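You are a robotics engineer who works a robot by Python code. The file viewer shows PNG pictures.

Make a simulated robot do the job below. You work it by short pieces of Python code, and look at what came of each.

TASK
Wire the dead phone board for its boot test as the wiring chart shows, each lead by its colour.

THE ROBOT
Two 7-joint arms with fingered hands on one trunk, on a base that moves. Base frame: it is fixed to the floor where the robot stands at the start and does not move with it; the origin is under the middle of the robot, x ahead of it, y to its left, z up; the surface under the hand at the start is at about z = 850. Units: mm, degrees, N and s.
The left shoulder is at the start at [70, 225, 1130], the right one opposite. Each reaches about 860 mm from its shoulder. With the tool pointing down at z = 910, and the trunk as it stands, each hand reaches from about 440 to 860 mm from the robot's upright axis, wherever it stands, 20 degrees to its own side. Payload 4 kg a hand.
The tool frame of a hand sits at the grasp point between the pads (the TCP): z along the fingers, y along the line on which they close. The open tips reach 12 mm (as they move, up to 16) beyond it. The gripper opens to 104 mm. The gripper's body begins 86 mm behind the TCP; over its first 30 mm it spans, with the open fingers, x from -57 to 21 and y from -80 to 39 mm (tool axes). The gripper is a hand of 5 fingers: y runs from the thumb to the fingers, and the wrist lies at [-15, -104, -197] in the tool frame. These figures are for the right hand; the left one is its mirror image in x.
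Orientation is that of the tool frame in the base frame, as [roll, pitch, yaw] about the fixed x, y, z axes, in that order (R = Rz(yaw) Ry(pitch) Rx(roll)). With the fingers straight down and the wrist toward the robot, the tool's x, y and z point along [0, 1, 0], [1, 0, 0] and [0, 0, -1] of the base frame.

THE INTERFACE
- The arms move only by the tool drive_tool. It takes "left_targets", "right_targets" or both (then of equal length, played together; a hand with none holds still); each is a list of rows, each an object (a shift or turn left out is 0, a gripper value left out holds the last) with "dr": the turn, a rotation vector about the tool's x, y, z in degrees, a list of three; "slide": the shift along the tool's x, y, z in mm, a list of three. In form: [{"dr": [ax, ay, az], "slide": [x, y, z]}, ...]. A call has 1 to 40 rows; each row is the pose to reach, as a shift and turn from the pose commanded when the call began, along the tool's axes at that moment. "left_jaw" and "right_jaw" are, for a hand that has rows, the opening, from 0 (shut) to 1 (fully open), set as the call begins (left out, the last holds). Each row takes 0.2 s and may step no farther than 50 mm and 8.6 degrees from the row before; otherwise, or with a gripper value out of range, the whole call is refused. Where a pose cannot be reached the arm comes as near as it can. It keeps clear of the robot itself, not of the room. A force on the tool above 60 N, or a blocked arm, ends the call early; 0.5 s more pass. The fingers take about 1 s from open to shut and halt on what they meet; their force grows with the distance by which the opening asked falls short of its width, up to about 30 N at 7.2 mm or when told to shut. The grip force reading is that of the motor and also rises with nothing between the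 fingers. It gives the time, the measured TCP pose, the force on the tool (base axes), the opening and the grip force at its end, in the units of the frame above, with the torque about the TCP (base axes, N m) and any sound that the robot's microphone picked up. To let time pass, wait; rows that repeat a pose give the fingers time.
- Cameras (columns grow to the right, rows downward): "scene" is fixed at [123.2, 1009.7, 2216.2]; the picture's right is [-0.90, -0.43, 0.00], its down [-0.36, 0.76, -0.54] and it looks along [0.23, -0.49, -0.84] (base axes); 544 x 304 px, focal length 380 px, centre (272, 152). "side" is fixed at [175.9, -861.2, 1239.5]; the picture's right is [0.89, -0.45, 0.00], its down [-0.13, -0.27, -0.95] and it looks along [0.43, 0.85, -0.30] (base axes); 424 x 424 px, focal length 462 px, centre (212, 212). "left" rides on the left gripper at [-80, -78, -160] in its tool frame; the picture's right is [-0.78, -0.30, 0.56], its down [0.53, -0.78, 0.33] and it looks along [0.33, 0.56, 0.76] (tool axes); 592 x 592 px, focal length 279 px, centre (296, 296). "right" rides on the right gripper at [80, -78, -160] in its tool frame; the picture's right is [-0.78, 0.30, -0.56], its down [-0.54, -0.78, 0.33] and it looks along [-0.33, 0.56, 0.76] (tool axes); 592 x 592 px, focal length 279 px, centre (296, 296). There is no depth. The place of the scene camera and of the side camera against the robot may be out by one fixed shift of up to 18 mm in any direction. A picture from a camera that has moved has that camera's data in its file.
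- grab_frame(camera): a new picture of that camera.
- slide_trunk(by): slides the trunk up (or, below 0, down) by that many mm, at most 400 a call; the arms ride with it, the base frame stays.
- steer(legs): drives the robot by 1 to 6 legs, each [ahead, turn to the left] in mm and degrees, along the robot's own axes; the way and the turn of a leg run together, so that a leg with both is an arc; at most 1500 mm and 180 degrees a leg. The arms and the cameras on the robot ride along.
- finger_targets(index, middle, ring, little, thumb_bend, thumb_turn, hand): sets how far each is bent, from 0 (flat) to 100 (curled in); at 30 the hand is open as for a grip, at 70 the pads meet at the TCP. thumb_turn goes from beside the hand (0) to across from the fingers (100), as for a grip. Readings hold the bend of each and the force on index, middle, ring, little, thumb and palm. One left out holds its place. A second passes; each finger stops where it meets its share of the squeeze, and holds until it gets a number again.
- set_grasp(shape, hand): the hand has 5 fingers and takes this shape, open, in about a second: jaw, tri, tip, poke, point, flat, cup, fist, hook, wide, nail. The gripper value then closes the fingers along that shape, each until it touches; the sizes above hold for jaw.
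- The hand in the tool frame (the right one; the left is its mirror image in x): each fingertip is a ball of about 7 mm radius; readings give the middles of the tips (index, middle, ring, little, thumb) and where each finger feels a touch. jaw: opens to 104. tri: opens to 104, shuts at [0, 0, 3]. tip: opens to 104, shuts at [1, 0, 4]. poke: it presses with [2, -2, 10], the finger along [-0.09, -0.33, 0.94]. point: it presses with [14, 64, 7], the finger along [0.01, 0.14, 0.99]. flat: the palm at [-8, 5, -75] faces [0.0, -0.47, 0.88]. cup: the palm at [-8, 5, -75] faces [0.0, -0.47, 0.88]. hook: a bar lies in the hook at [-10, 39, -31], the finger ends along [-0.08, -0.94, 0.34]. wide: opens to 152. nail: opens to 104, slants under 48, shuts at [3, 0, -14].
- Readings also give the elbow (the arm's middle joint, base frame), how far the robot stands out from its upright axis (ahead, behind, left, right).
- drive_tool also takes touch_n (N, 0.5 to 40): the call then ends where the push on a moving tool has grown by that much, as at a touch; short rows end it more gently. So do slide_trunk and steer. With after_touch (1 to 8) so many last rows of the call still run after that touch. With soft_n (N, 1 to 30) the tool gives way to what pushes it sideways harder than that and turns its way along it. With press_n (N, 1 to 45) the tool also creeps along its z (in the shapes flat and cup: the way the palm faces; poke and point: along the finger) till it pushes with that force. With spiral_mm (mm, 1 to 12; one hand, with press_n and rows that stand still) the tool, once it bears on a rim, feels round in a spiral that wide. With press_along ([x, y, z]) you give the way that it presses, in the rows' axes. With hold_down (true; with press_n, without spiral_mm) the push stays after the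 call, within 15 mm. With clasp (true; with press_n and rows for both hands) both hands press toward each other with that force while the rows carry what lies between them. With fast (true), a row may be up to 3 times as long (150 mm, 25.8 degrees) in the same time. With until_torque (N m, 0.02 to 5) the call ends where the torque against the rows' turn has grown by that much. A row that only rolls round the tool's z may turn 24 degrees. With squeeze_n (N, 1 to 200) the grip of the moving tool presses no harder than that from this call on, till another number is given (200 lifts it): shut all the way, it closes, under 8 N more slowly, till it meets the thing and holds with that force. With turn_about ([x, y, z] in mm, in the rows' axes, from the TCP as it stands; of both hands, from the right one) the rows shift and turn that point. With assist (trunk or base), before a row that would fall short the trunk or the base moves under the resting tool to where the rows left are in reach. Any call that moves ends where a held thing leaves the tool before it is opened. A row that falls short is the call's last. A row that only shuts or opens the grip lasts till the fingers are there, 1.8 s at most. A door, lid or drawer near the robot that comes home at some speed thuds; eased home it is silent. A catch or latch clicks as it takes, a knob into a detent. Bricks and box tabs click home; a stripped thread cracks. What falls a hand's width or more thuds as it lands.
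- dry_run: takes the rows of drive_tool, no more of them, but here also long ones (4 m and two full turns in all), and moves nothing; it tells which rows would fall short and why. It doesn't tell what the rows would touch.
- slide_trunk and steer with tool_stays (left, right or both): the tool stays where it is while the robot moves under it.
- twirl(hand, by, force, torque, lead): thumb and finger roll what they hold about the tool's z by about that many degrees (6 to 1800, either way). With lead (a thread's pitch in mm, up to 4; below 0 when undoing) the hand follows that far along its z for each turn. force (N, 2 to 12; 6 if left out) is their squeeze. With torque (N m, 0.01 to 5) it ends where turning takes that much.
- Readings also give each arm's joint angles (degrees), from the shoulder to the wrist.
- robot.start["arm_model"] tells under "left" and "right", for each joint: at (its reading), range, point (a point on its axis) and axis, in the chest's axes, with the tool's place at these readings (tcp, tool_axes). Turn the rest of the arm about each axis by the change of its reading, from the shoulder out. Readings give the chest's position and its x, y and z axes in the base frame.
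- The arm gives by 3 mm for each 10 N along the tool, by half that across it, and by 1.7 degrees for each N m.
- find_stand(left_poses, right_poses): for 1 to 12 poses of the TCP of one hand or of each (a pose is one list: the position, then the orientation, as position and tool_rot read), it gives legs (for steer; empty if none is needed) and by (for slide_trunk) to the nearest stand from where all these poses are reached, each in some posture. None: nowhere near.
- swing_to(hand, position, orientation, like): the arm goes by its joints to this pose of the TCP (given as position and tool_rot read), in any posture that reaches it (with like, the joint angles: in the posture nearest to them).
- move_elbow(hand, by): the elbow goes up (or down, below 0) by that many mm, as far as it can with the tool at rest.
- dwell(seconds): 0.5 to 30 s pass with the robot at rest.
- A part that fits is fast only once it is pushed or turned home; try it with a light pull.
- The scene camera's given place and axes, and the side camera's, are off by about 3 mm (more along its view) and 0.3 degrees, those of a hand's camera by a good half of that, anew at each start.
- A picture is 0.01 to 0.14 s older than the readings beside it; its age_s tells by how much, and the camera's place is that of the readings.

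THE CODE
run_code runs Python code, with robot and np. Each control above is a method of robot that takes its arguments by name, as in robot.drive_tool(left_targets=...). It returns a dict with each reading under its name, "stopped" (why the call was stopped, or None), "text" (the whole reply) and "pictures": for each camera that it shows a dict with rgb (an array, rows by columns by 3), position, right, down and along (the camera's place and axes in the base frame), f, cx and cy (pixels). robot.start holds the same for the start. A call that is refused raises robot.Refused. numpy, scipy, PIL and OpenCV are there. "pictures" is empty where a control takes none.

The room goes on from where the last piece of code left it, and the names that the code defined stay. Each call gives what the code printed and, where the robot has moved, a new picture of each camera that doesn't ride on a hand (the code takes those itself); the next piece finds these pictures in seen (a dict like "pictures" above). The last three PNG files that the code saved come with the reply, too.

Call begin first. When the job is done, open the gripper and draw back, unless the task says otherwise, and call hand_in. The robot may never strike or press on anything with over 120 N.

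Request:
begin()

```text
The code runs in /workdir/runs/start0.
t: 0.0
left_position: [456.5, 397.6, 1156.6]
left_tool_rot: [-179.9, 0.1, 90.0]
left_wrist_force: [0.3, 0.2, 0.2]
left_moment: [-0.01, 0.01, 0.01]
left_finger_gap: 103.7
left_grip_force: 0.0
left_shape: jaw
left_bend: [30.0, 30.0, 30.0, 30.0, 30.0, 97.0]
left_finger forces: [0.0, 0.1, 0.0, 0.2, 0.0, 0.0]
left_fingertips: [[-5.9, 57.8, 3.0], [10.8, 58.8, 4.4], [27.8, 60.3, 0.2], [42.9, 57.2, -19.8], [-0.2, -58.3, 2.1]]
left_joint angles: [68.8, 63.7, -14.5, 108.9, 73.8, -115.2, 25.9]
left_elbow: [218.2, 519.9, 1095.1]
right_position: [551.2, -73.2, 1204.7]
right_tool_rot: [180.0, 0.0, 89.9]
right_wrist_force: [0.5, 0.4, -0.2]
right_moment: [0.02, -0.03, 0.0]
right_finger_gap: 103.9
right_grip_force: 0.1
right_shape: jaw
right_bend: [30.0, 30.0, 30.0, 30.0, 30.0, 97.0]
right_finger forces: [0.0, 0.0, 0.0, 0.0, 0.0, 0.0]
right_fingertips: [[5.6, 58.1, 3.4], [-11.3, 60.0, 3.9], [-27.9, 59.0, 0.5], [-43.4, 57.0, -19.3], [-0.5, -58.8, 2.0]]
right_joint angles: [100.2, 18.4, -52.5, 89.4, 61.4, -115.2, 55.9]
right_elbow: [380.6, -312.9, 1197.2]
trunk travel left (down, up): [-625.0, 315.0]
robot x, y, heading: [-5.2, -0.8, 0.3]
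stands out: [627.0, 270.0, 596.0, 391.0]
chest position: [0.5, 0.1, 1129.1]
chest axes: [[1.0, 0.0, -0.0002], [0.0, 1.0, -0.0001], [0.0002, 0.0001, 1.0]]
at 0 s; pictures: scene, side
```

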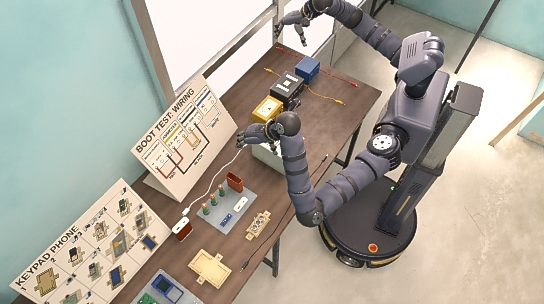

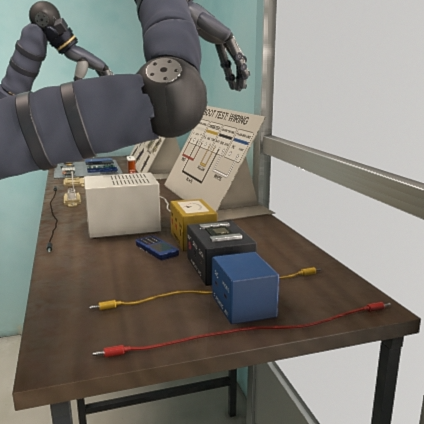

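```python
from PIL import Image
import json
print(robot.start.keys())
def save(p,name,scale=1):
    im=Image.fromarray(p['rgb'])
    if scale!=1: im=im.resize((int(im.width*scale),int(im.height*scale)),Image.LANCZOS)
    im.save(name)
L=robot.grab_frame(camera='left'); R_=robot.grab_frame(camera='right')
print(L.keys()); print(L['text'])
print(L['pictures'].keys())
save(L['pictures']['left'],'l.png',2); save(R_['pictures']['right'],'r.png',2)
save(robot.start['pictures']['scene'],'s.png',3)
print(json.dumps(robot.start['arm_model']))
```

```text
dict_keys(['stopped', 'text', 't', 'left_position', 'left_tool_rot', 'left_wrist_force', 'left_moment', 'left_finger_gap', 'left_grip_force', 'left_shape', 'left_bend', 'left_finger forces', 'left_fingertips', 'left_joint angles', 'left_elbow', 'right_position', 'right_tool_rot', 'right_wrist_force', 'right_moment', 'right_finger_gap', 'right_grip_force', 'right_shape', 'right_bend', 'right_finger forces', 'right_fingertips', 'right_joint angles', 'right_elbow', 'trunk travel left (down, up)', 'robot x, y, heading', 'stands out', 'chest position', 'chest axes', 'pictures', 'arm_model'])
dict_keys(['stopped', 'text', 'taken', 'pictures'])
taken
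dict_keys(['left'])
{"left": {"at": [68.84, 63.71, -14.47, 108.93, 73.83, -115.16, 25.91], "range": [[-66.0, 170.0], [-23.0, 147.0], [-147.0, 147.0], [2.0, 144.0], [-164.0, 164.0], [-115.0, 115.0], [-172.0, 172.0]], "point": [[69.8, 154.8, 0.1], [69.8, 224.8, 0.1], [110.7, 313.6, -15.7], [217.3, 518.5, -36.1], [267.8, 495.5, 48.5], [350.9, 412.1, 223.3], [384.0, 412.1, 179.4]], "axis": [[0.0, -1.0, -0.0001], [0.3609, -0.0001, 0.9326], [-0.4131, -0.8966, 0.1597], [0.7195, -0.4288, -0.5464], [-0.3942, 0.3956, -0.8295], [-0.3489, -0.8995, -0.2632], [-0.602, -0.0001, 0.7985]], "slides": [false, false, false, false, false, false, false], "tcp": [455.4, 397.1, 26.1], "tool_axes": [[-0.0001, 1.0, 0.0001], [1.0, 0.0001, 0.0002], [0.0002, 0.0001, -1.0]]}, "right": {"at": [100.18, 18.36, -52.53, 89.37, 61.43, -115.17, 55.93], "range": [[-66.0, 170.0], [-23.0, 147.0], [-147.0, 147.0], [2.0, 144.0], [-164.0, 164.0], [-115.0, 115.0], [-172.0, 172.0]], "point": [[69.8, -155.2, 0.1], [69.8, -225.2, 0.0], [162.3, -256.4, 16.7], [380.8, -314.1, 68.3], [414.2, -246.2, 135.5], [445.6, -88.1, 271.4], [478.7, -88.1, 227.5]], "axis": [[0.0, -1.0, -0.0001], [0.1769, 0.0001, -0.9842], [0.9341, -0.3151, 0.1679], [-0.329, -0.5774, 0.7472], [0.1487, 0.7497, 0.6448], [0.6616, -0.5601, 0.4986], [0.602, 0.0002, -0.7985]], "slides": [false, false, false, false, false, false, false], "tcp": [550.0, -73.1, 74.2], "tool_axes": [[-0.0003, 1.0, 0.0001], [1.0, 0.0003, 0.0002], [0.0002, 0.0001, -1.0]]}}
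at 0 s; pictures: l.png, r.png, s.png
```

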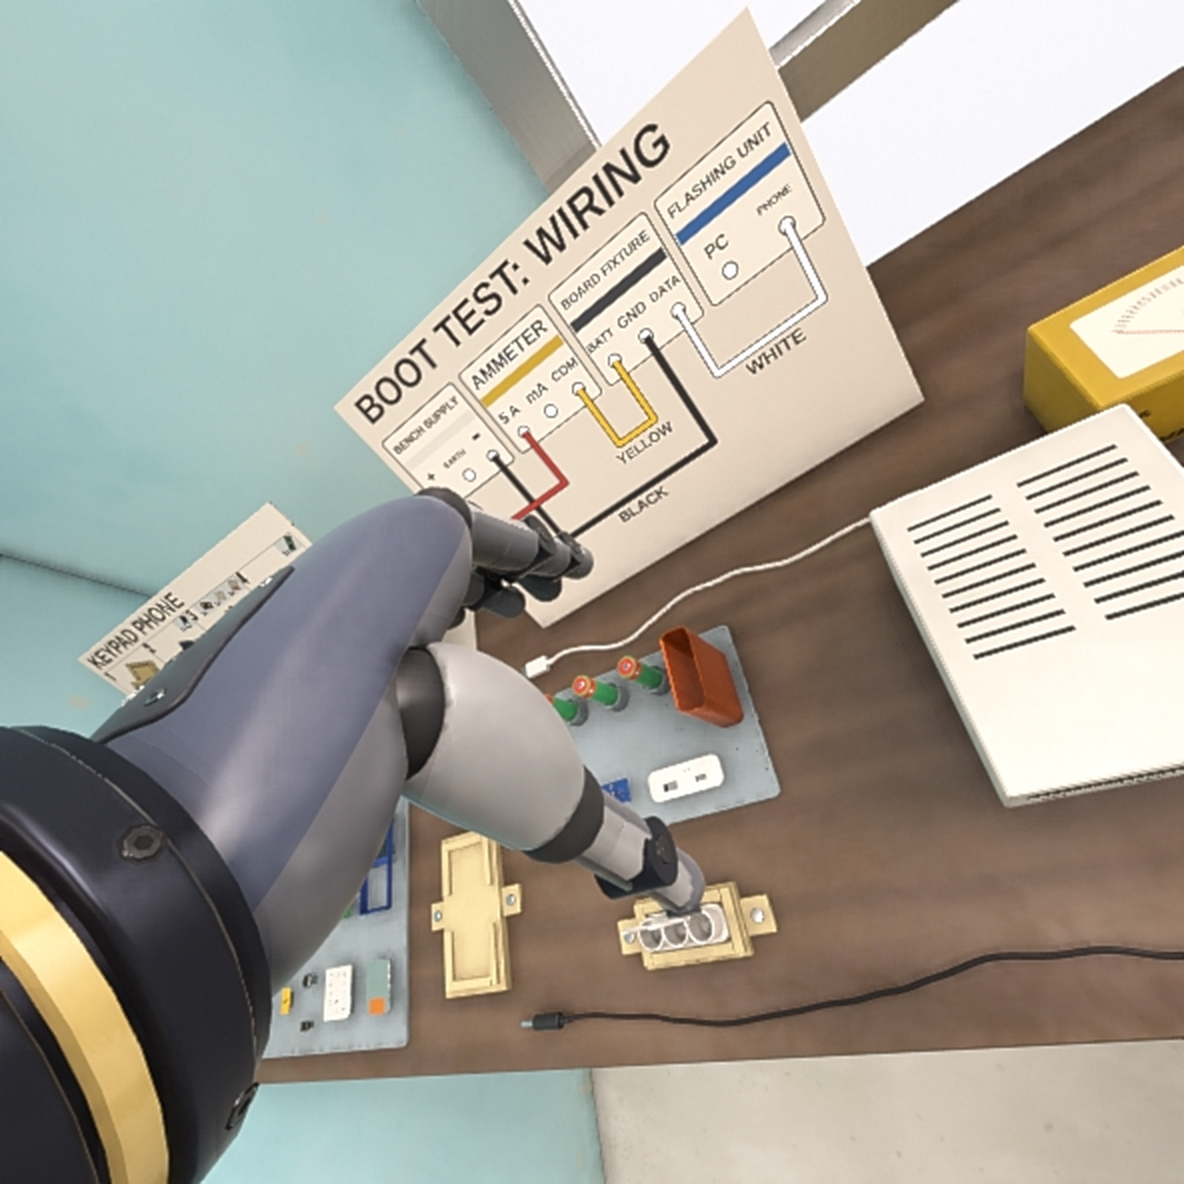

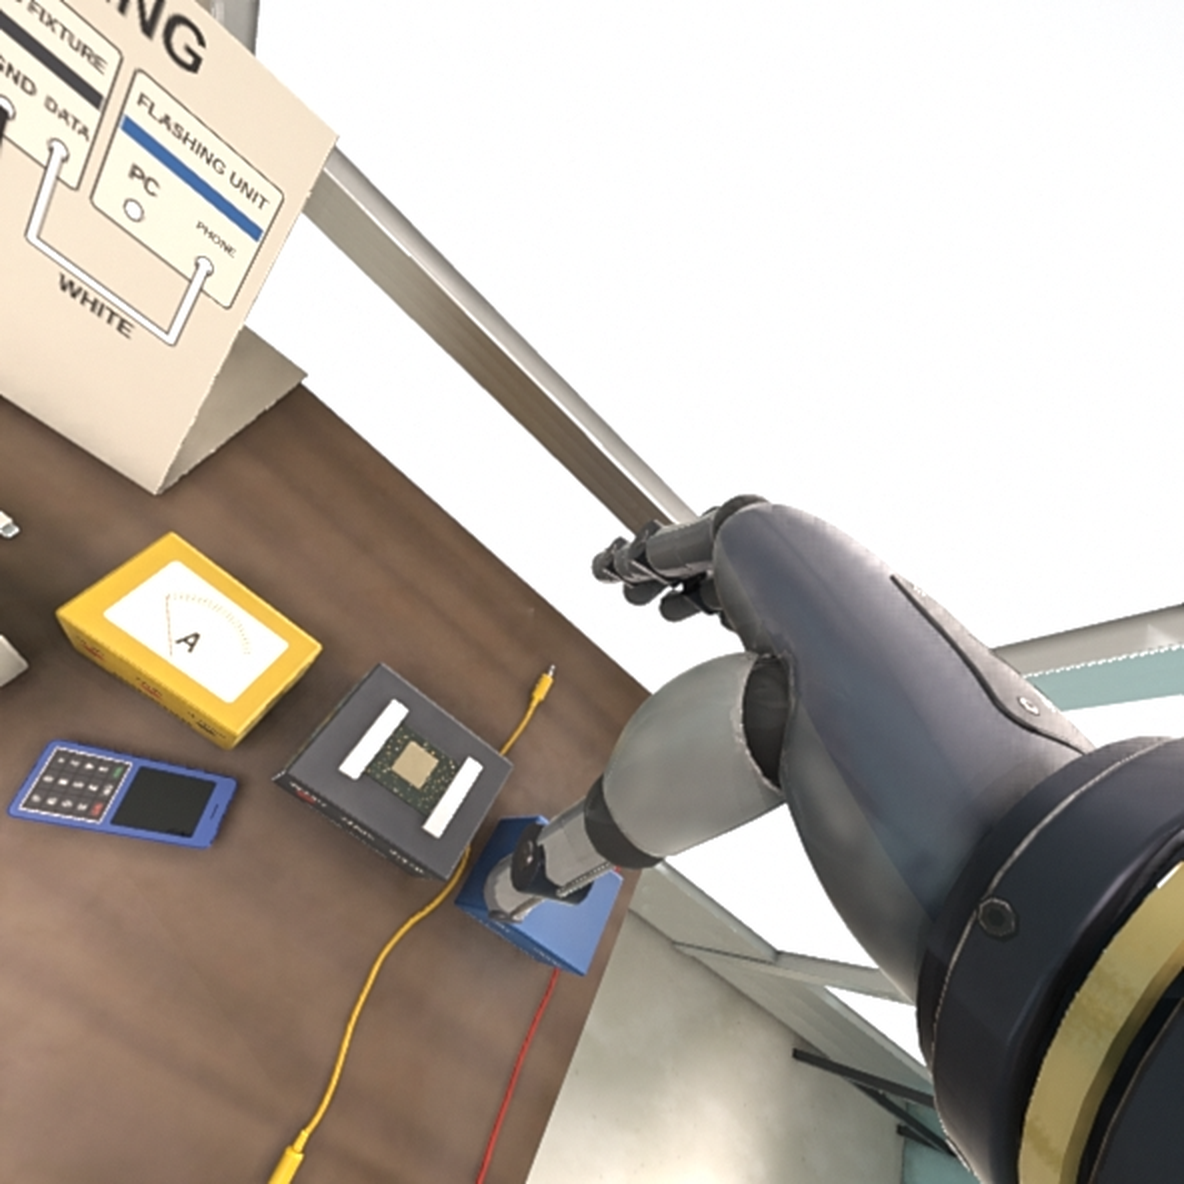

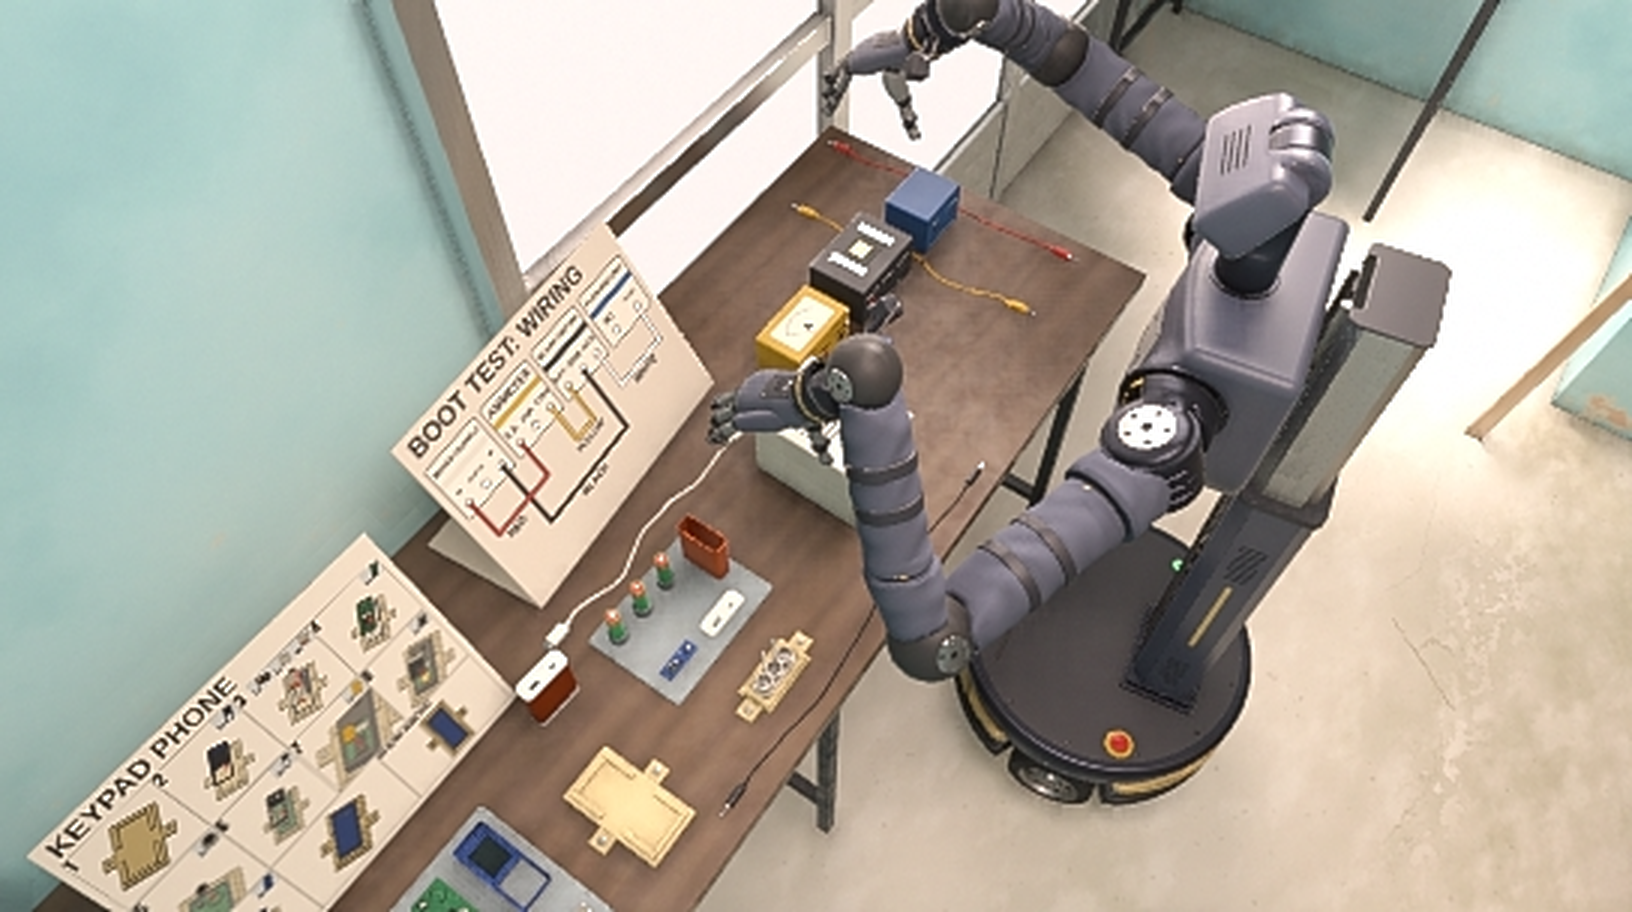

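```python
from scipy.spatial.transform import Rotation as Rot
import cv2
np.set_printoptions(precision=1,suppress=True,linewidth=150)
def ray(p,u,v):
    d=np.array(p['along'])+np.array(p['right'])*(u-p['cx'])/p['f']+np.array(p['down'])*(v-p['cy'])/p['f']
    return np.array(p['position'],float),d/np.linalg.norm(d)
def onz(p,u,v,z=850):
    o,d=ray(p,u,v); return o+d*(z-o[2])/d[2]
def proj(p,X):
    d=np.array(X,float)-np.array(p['position'])
    z=d@np.array(p['along'])
    return np.array([p['cx']+p['f']*(d@np.array(p['right']))/z,p['cy']+p['f']*(d@np.array(p['down']))/z])
def tri(obs):
    A=np.zeros((3,3));b=np.zeros(3)
    for p,u,v in obs:
        o,d=ray(p,u,v);M=np.eye(3)-np.outer(d,d);A+=M;b+=M@o
    X=np.linalg.solve(A,b)
    return X,[np.round(proj(p,X)-[u,v],1).tolist() for p,u,v in obs]
L0=L['pictures']['left'];R0=R_['pictures']['right'];S0=robot.start['pictures']['scene'];D0=robot.start['pictures']['side']
print({k:v for k,v in L0.items() if k!='rgb'})
for n,(u,v) in dict(blackL=(548,1021),whiteL=(538,666),supply_bl=(1005,805),edge1=(300,1082),edge2=(1180,1040),chart1=(545,627),chart2=(923,400)).items(): print(n,onz(L0,u/2,v/2,855))
for n,(u,v) in dict(yel_far=(543,688),yel_near=(288,1168),white=(5,523),amm_br=(232,749),fix_bl=(285,790),fix_br=(445,880),phone1=(10,810),phone2=(215,848),chart=(157,493)).items(): print(n,onz(R0,u/2,v/2,855))
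for n,(u,v) in dict(redfar=(843,150),rednear=(1060,251),yelfar=(805,211),yelnear=(1018,305),blk1=(975,470),blk2=(735,797),white=(557,635),c1=(832,126),c2=(1146,273),c3=(690,905)).items(): print(n,onz(S0,u/3,v/3,855))
for n,(u,v) in dict(redfar=(378,307),rednear=(113,351),yelfar=(308,271),yelnear=(106,305),c1=(15,392),c2=(419,319),blue1=(231,323),blue2=(277,316),blue0=(213,291),sup1=(90,237),sup2=(160,230)).items(): print(n,onz(D0,u,v,853))
save(D0,'d.png',3)
```

```text
{'position': array([ 378.3,  317.4, 1316.2]), 'right': array([-0.3, -0.8, -0.6]), 'down': array([-0.8,  0.5, -0.3]), 'along': array([ 0.6,  0.3, -0.8]), 'f': 279.0, 'cx': 296.0, 'cy': 296.0, 'age_s': 0.036}
blackL [368.7 699.3 855. ]
whiteL [672.5 611.8 855. ]
supply_bl [392.  304.3 855. ]
edge1 [ 394.2 1049.   855. ]
edge2 [269.2 301.5 855. ]
chart1 [710.7 588.8 855. ]
chart2 [683.2 171.1 855. ]
yel_far [ 706.  -203.8  855. ]
yel_near [ 325.2 -161.8  855. ]
white [605.  220.9 855. ]
amm_br [533.9  13.3 855. ]
fix_bl [523.  -35.2 855. ]
fix_br [ 509.2 -185.3  855. ]
phone1 [452.7  98.7 855. ]
phone2 [472.3 -15.4 855. ]
chart [680.  171.1 855. ]
redfar [ 727.3 -368.   855. ]
rednear [ 314.4 -305.6  855. ]
yelfar [ 723.3 -209.4  855. ]
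yelnear [ 336.6 -169.8  855. ]
blk1 [287.6 142.1 855. ]
blk2 [379.7 695.4 855. ]
white [684.  609.2 855. ]
c1 [ 769.9 -414.6  855. ]
c2 [ 176.  -319.4  855. ]
c3 [369.  825.5 855. ]
redfar [ 741.9 -362.6  853. ]
rednear [ 306.6 -286.4  853. ]
yelfar [ 727.2 -192.2  853. ]
yelnear [ 331.9 -148.4  853. ]
c1 [ 173.8 -317.7  853. ]
c2 [ 771.4 -421.4  853. ]
blue1 [ 494.4 -295.7  853. ]
blue2 [ 572.  -310.4  853. ]
blue0 [ 518.7 -184.3  853. ]
sup1 [382.2 199.2 853. ]
sup2 [549.9 171.  853. ]
at 0 s; pictures: d.png
```

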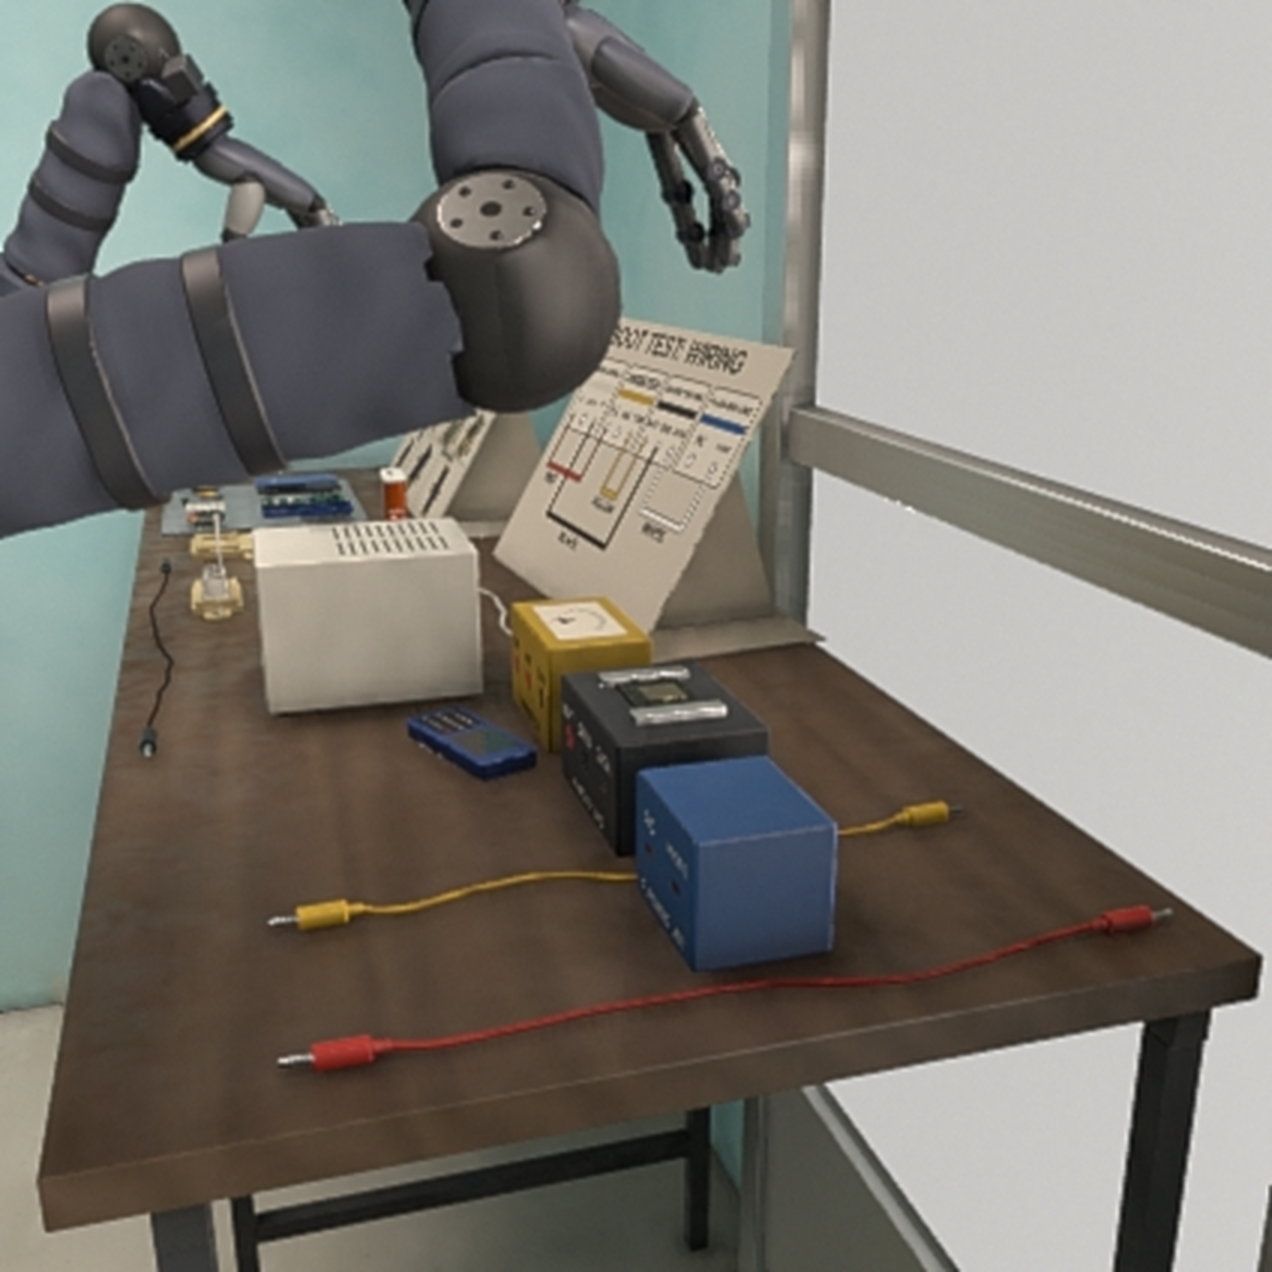

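```python
for n,(u,v) in dict(pole=(1370,220),tan=(1472,437),teal=(1525,402),wall1=(1180,10),wall2=(1630,180),leg1=(826,830),leg2=(1035,505),basec=(1105,700)).items(): print(n,onz(S0,u/3,v/3,0))
st=dict(robot.start)
def upd(r):
    for k,v in r.items():
        if k not in('pictures',): st[k]=v
    return r
def Rof(rpy): return Rot.from_euler('xyz',rpy,degrees=True).as_matrix()
def rpy(Rm): return Rot.from_matrix(Rm).as_euler('xyz',degrees=True).tolist()
def pose(h): return np.array(st[h+'_position'],float),Rof(st[h+'_tool_rot'])
def rv(axis,deg): 
    a=np.array(axis,float); return Rot.from_rotvec(a/np.linalg.norm(a)*np.radians(deg)).as_matrix()
def path_rows(p0,R0_,way,step=35,dstep=7):
    rows=[];pp,RR=p0,R0_
    for p,Rm in way:
        p=np.array(p,float)
        w=Rot.from_matrix(RR.T@Rm).as_rotvec()
        n=int(max(1,np.ceil(np.linalg.norm(p-pp)/step),np.ceil(np.degrees(np.linalg.norm(w))/dstep)))
        for i in range(1,n+1):
            pi=pp+(p-pp)*i/n; Ri=RR@Rot.from_rotvec(w*i/n).as_matrix()
            rows.append({'slide':(R0_.T@(pi-p0)).tolist(),'dr':np.degrees(Rot.from_matrix(R0_.T@Ri).as_rotvec()).tolist()})
        pp,RR=p,Rm
    return rows
def show(h):
    print(h,'pos',st[h+'_position'],'rot',st[h+'_tool_rot'],'F',st[h+'_wrist_force'],'gap',st[h+'_finger_gap'],'grip',st[h+'_grip_force'],'ff',st[h+'_finger forces'],'q',st[h+'_joint angles'],'elb',st[h+'_elbow'],'t',st['t'],'stop',st.get('stopped'))
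def dry(h,way,step=200,dstep=30):
    p0,R0_=pose(h); r=robot.dry_run(**{h+'_targets':path_rows(p0,R0_,way,step,dstep)}); return r['text']
def go(h,p=None,Rm=None,jaw=None,step=35,dstep=7,way=None,hold=0,quiet=False,**kw):
    p0,R0_=pose(h)
    if way is None: way=[(p0 if p is None else p,R0_ if Rm is None else Rm)]
    rows=path_rows(p0,R0_,way,step,dstep); rows+= [rows[-1]]*hold
    assert len(rows)<=40,len(rows)
    a={h+'_targets':rows}
    if jaw is not None: a[h+'_jaw']=jaw
    r=upd(robot.drive_tool(**a,**kw))
    if not quiet:
        show(h); p1,R1=pose(h); print('   err',p1-np.array(way[-1][0]),round(np.degrees(Rot.from_matrix(R1.T@way[-1][1]).magnitude()),1))
    return r
def cam(c): return robot.grab_frame(camera=c)['pictures'][c]
AM=robot.start['arm_model']
def fk(h,q,full=False):
    m=AM[h];T=np.eye(4);pts=[]
    for i in range(7):
        pts.append((T@np.append(m['point'][i],1))[:3])
        Ri=rv(m['axis'][i],q[i]-m['at'][i]);A=np.eye(4);A[:3,:3]=Ri;A[:3,3]=np.array(m['point'][i])-Ri@m['point'][i];T=T@A
    p=(T@np.append(m['tcp'],1))[:3];Rm=T[:3,:3]@np.array(m['tool_axes']).T
    return (p,Rm,pts) if full else (p,Rm)
print(fk('right',st['right_joint angles'],True))
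TA=np.radians(-9.6)
EX=np.array([np.cos(TA),np.sin(TA),0]);EY=np.array([-np.sin(TA),np.cos(TA),0]);EZ=np.array([0,0,1.])
RD=np.array([[0,1,0],[1,0,0],[0,0,-1.]])
```

```text
pole [ -277.2 -1593.7     0. ]
tan [-626.3 -987.7    0. ]
teal [ -725.8 -1146.3     0. ]
wall1 [  425.2 -2248.3     0. ]
wall2 [ -892.3 -2053.2     0. ]
leg1 [354.6 479.    0. ]
leg2 [ 235.2 -373.8    0. ]
basec [-47.4   0.2   0. ]
(array([550. , -73.5,  74.5]), array([[ 0.,  1.,  0.],
       [ 1., -0., -0.],
       [-0.,  0., -1.]]), [array([  69.8, -155.2,    0.1]), array([  69.8, -225.2,    0. ]), array([ 162.3, -256.5,   16.7]), array([ 380.7, -314.3,   68.4]), array([ 414.1, -246.5,  135.7]), array([445.4, -88.4, 271.7]), array([478.5, -88.5, 227.8])])
at 0 s; pictures: none, as the robot has not moved
```

```python
r=upd(robot.steer(legs=[[-220,0],[0,-9.9]]))
print(r['text'])
L1=cam('left');R1=cam('right')
save(L1,'l.png',2);save(R1,'r.png',2)
```

```text
t: 3.0
left_position: [297.5, 315.8, 1154.1]
left_tool_rot: [-180.0, 0.0, 80.4]
left_wrist_force: [0.4, 0.5, 0.5]
left_moment: [-0.01, 0.02, 0.05]
left_finger_gap: 103.7
left_grip_force: 0.1
left_shape: jaw
left_bend: [30.0, 30.0, 30.0, 30.0, 30.0, 97.0]
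left_finger forces: [0.0, 0.0, 0.0, 0.1, 0.1, 0.0]
left_fingertips: [[-5.9, 57.8, 3.0], [10.8, 58.8, 4.4], [27.8, 60.3, 0.2], [42.9, 57.2, -19.8], [-0.2, -58.3, 2.1]]
left_joint angles: [68.8, 63.7, -14.5, 108.9, 73.8, -115.1, 25.8]
left_elbow: [81.6, 474.1, 1094.4]
right_position: [310.5, -165.0, 1204.4]
right_tool_rot: [-180.0, 0.2, 80.3]
right_wrist_force: [0.2, -0.3, 0.4]
right_moment: [-0.03, -0.02, -0.02]
right_finger_gap: 103.9
right_grip_force: 0.0
right_shape: jaw
right_bend: [30.0, 30.0, 30.0, 30.0, 30.0, 97.0]
right_finger forces: [0.0, 0.0, 0.1, 0.0, 0.0, 0.0]
right_fingertips: [[5.6, 58.1, 3.4], [-11.3, 60.0, 3.9], [-27.9, 59.0, 0.5], [-43.4, 57.0, -19.3], [-0.5, -58.8, 2.0]]
right_joint angles: [100.1, 18.3, -52.5, 89.4, 61.4, -115.2, 55.9]
right_elbow: [104.0, -374.6, 1197.5]
trunk travel left (down, up): [-625.0, 315.0]
robot x, y, heading: [-215.9, -3.4, -9.7]
stands out: [626.0, 270.0, 597.0, 390.0]
chest position: [-219.9, 0.9, 1128.9]
chest axes: [[0.9855, -0.1695, 0.0], [0.1695, 0.9855, -0.0007], [0.0002, 0.0007, 1.0]]
at 3 s; pictures: scene, side, l.png, r.png
```

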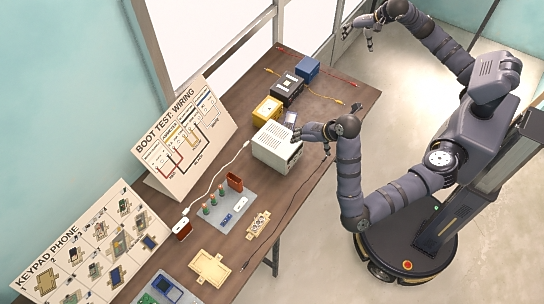

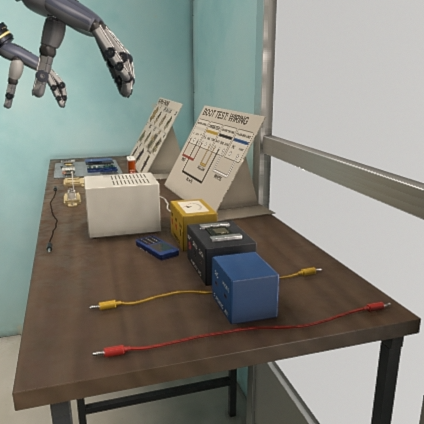

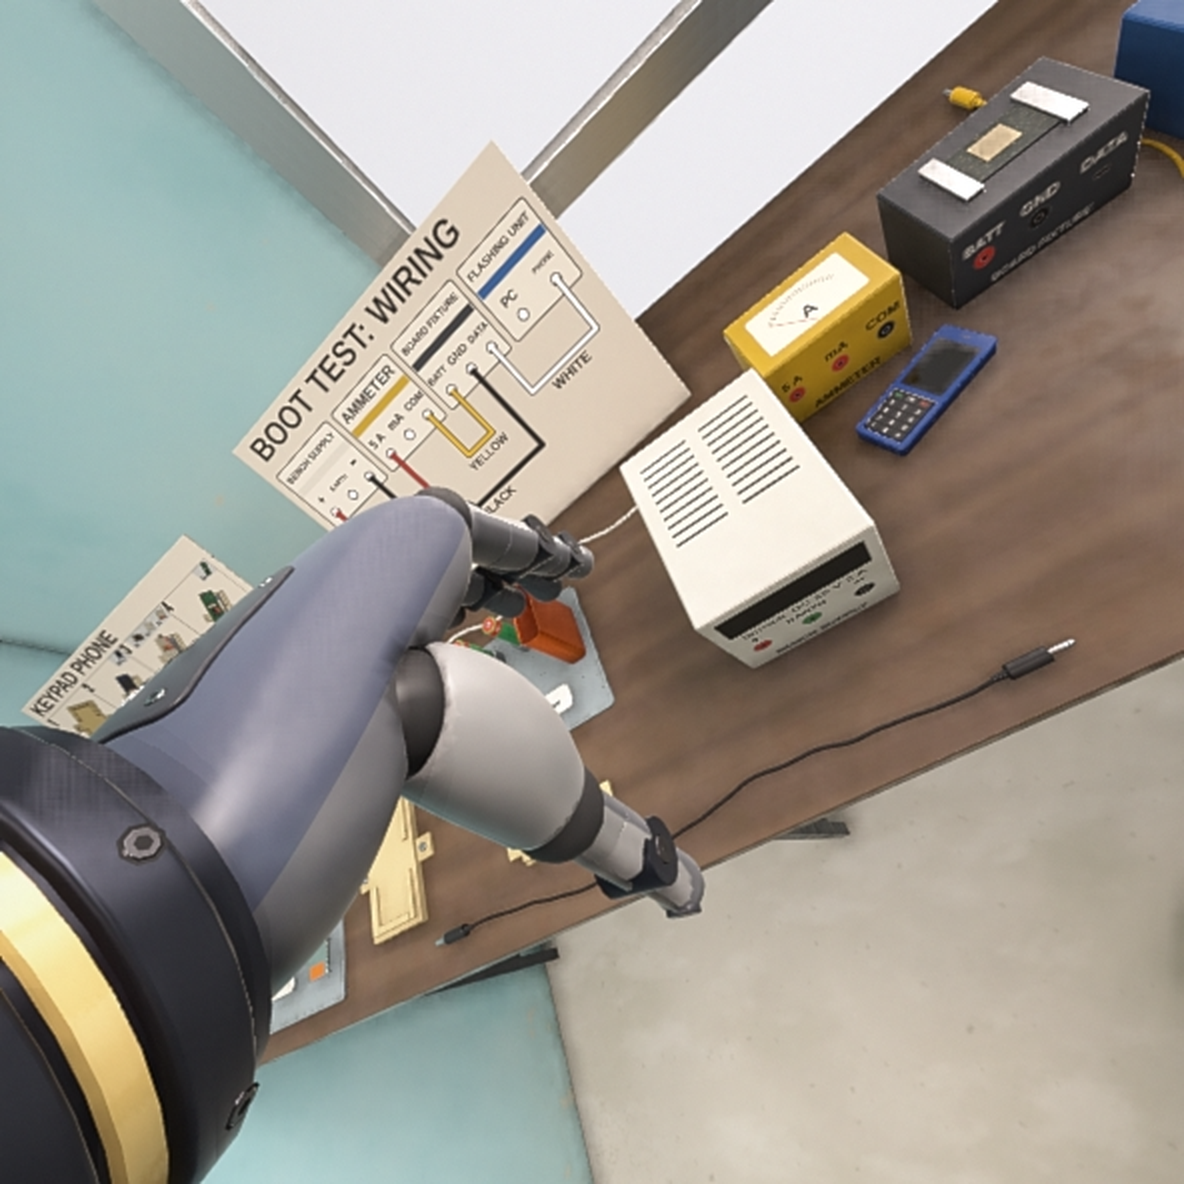

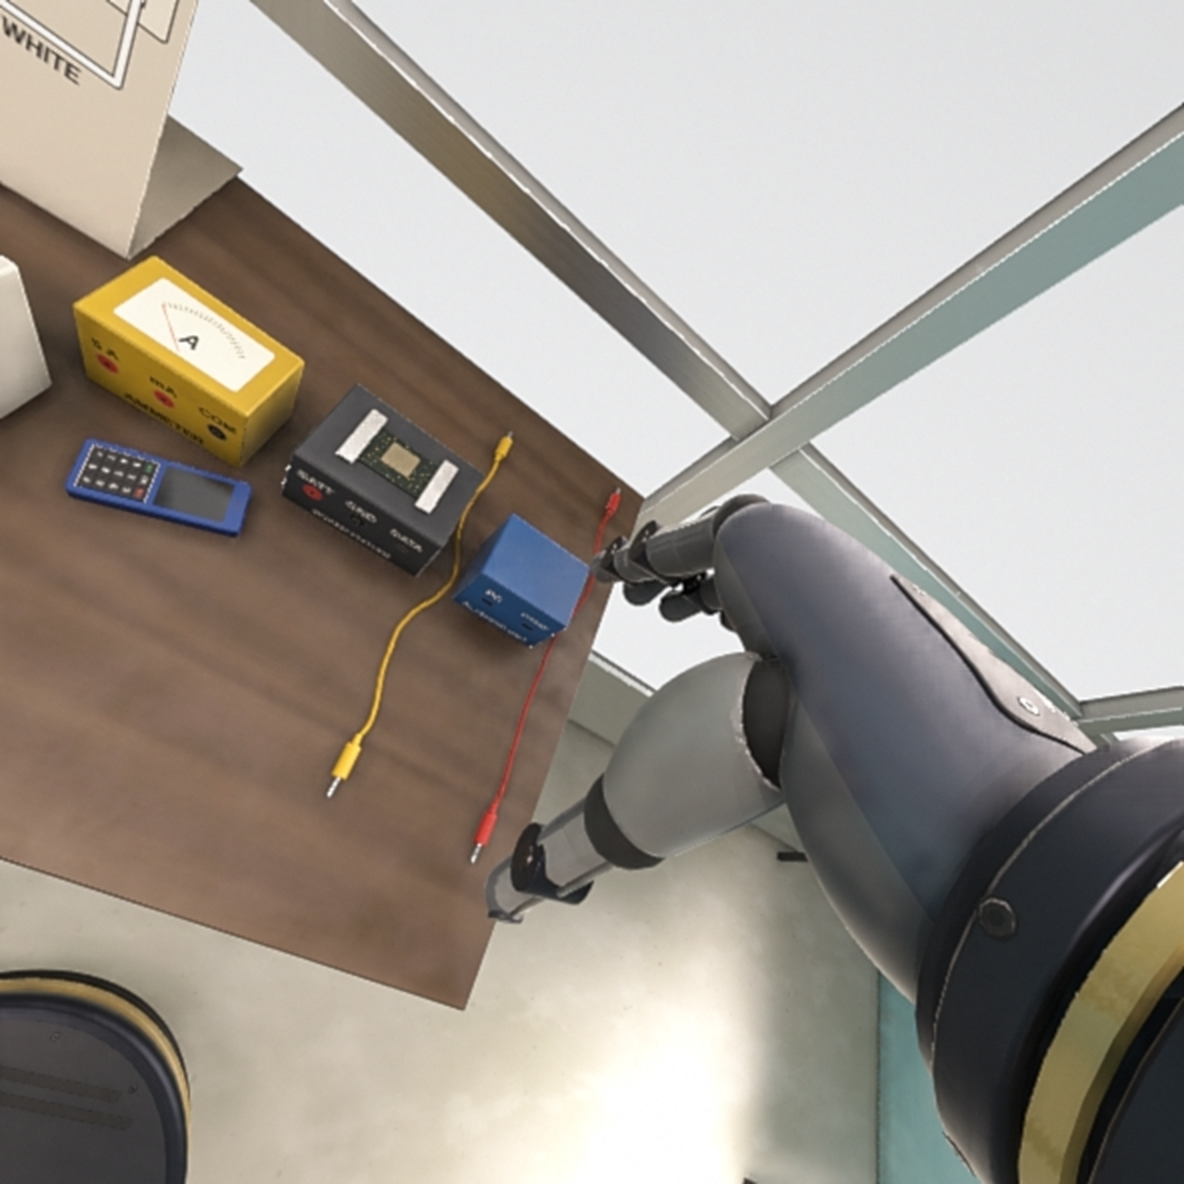

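```python
def ori(yaw=0,pitch=0,roll=0):  # yaw rel. to bench, pitch: fingers forward
    return rv(EZ,np.degrees(TA)+yaw)@rv([0,1,0],-pitch)@rv([1,0,0],roll)@RD
pr=(np.array([370,-190,980.]),ori(20,40))
pl=(np.array([290,260,1010.]),ori(-20,40))
print(dry('right',[pr]));print(dry('left',[pl]))
```

```text
every row is in reach
right fingertips at the last pose, as now bent (base frame): [[414.0, -175.0, 1014.0], [418.0, -192.0, 1014.0], [419.0, -209.0, 1017.0], [408.0, -226.0, 1031.0], [326.0, -197.0, 940.0]]
every row is in reach
left fingertips at the last pose, as now bent (base frame): [[326.0, 231.0, 1047.0], [336.0, 245.0, 1046.0], [343.0, 260.0, 1050.0], [337.0, 281.0, 1063.0], [251.0, 281.0, 972.0]]
at 3 s; pictures: scene, side
```

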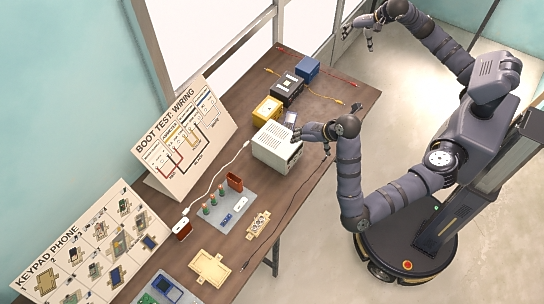

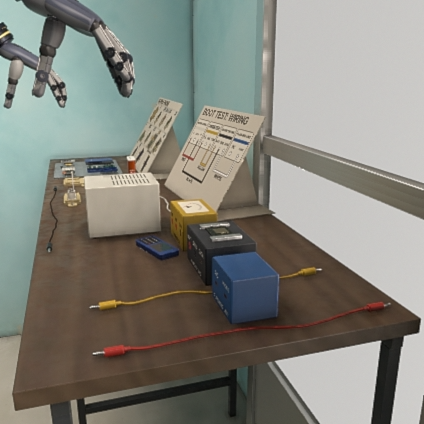

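```python
go('right',*pr);go('left',*pl)
L2=cam('left');R2=cam('right')
save(L2,'l.png',2);save(R2,'r.png',2)
```

```text
right pos [369.7, -187.5, 979.1] rot [139.9, 0.1, 100.4] F [0.2, 0.6, -0.1] gap 103.6 grip 0.0 ff [0.1, 0.0, 0.0, 0.0, 0.0, 0.1] q [59.6, 45.0, -66.6, 118.1, 7.3, -52.0, 65.4] elb [-12.8, -488.7, 1012.5] t 4.8 stop None
   err [-0.3  2.5 -0.9] 0.1
left pos [289.7, 260.0, 1010.7] rot [139.9, -0.2, 60.5] F [1.3, -0.1, -0.8] gap 103.7 grip 0.1 ff [0.1, 0.0, 0.0, 0.1, 0.0, 0.0] q [-3.6, 31.7, 38.3, 134.6, 69.0, -67.5, -13.5] elb [-82.4, 388.5, 858.8] t 6.6 stop None
   err [-0.3  0.   0.7] 0.2
at 7 s; pictures: scene, side, l.png, r.png
```

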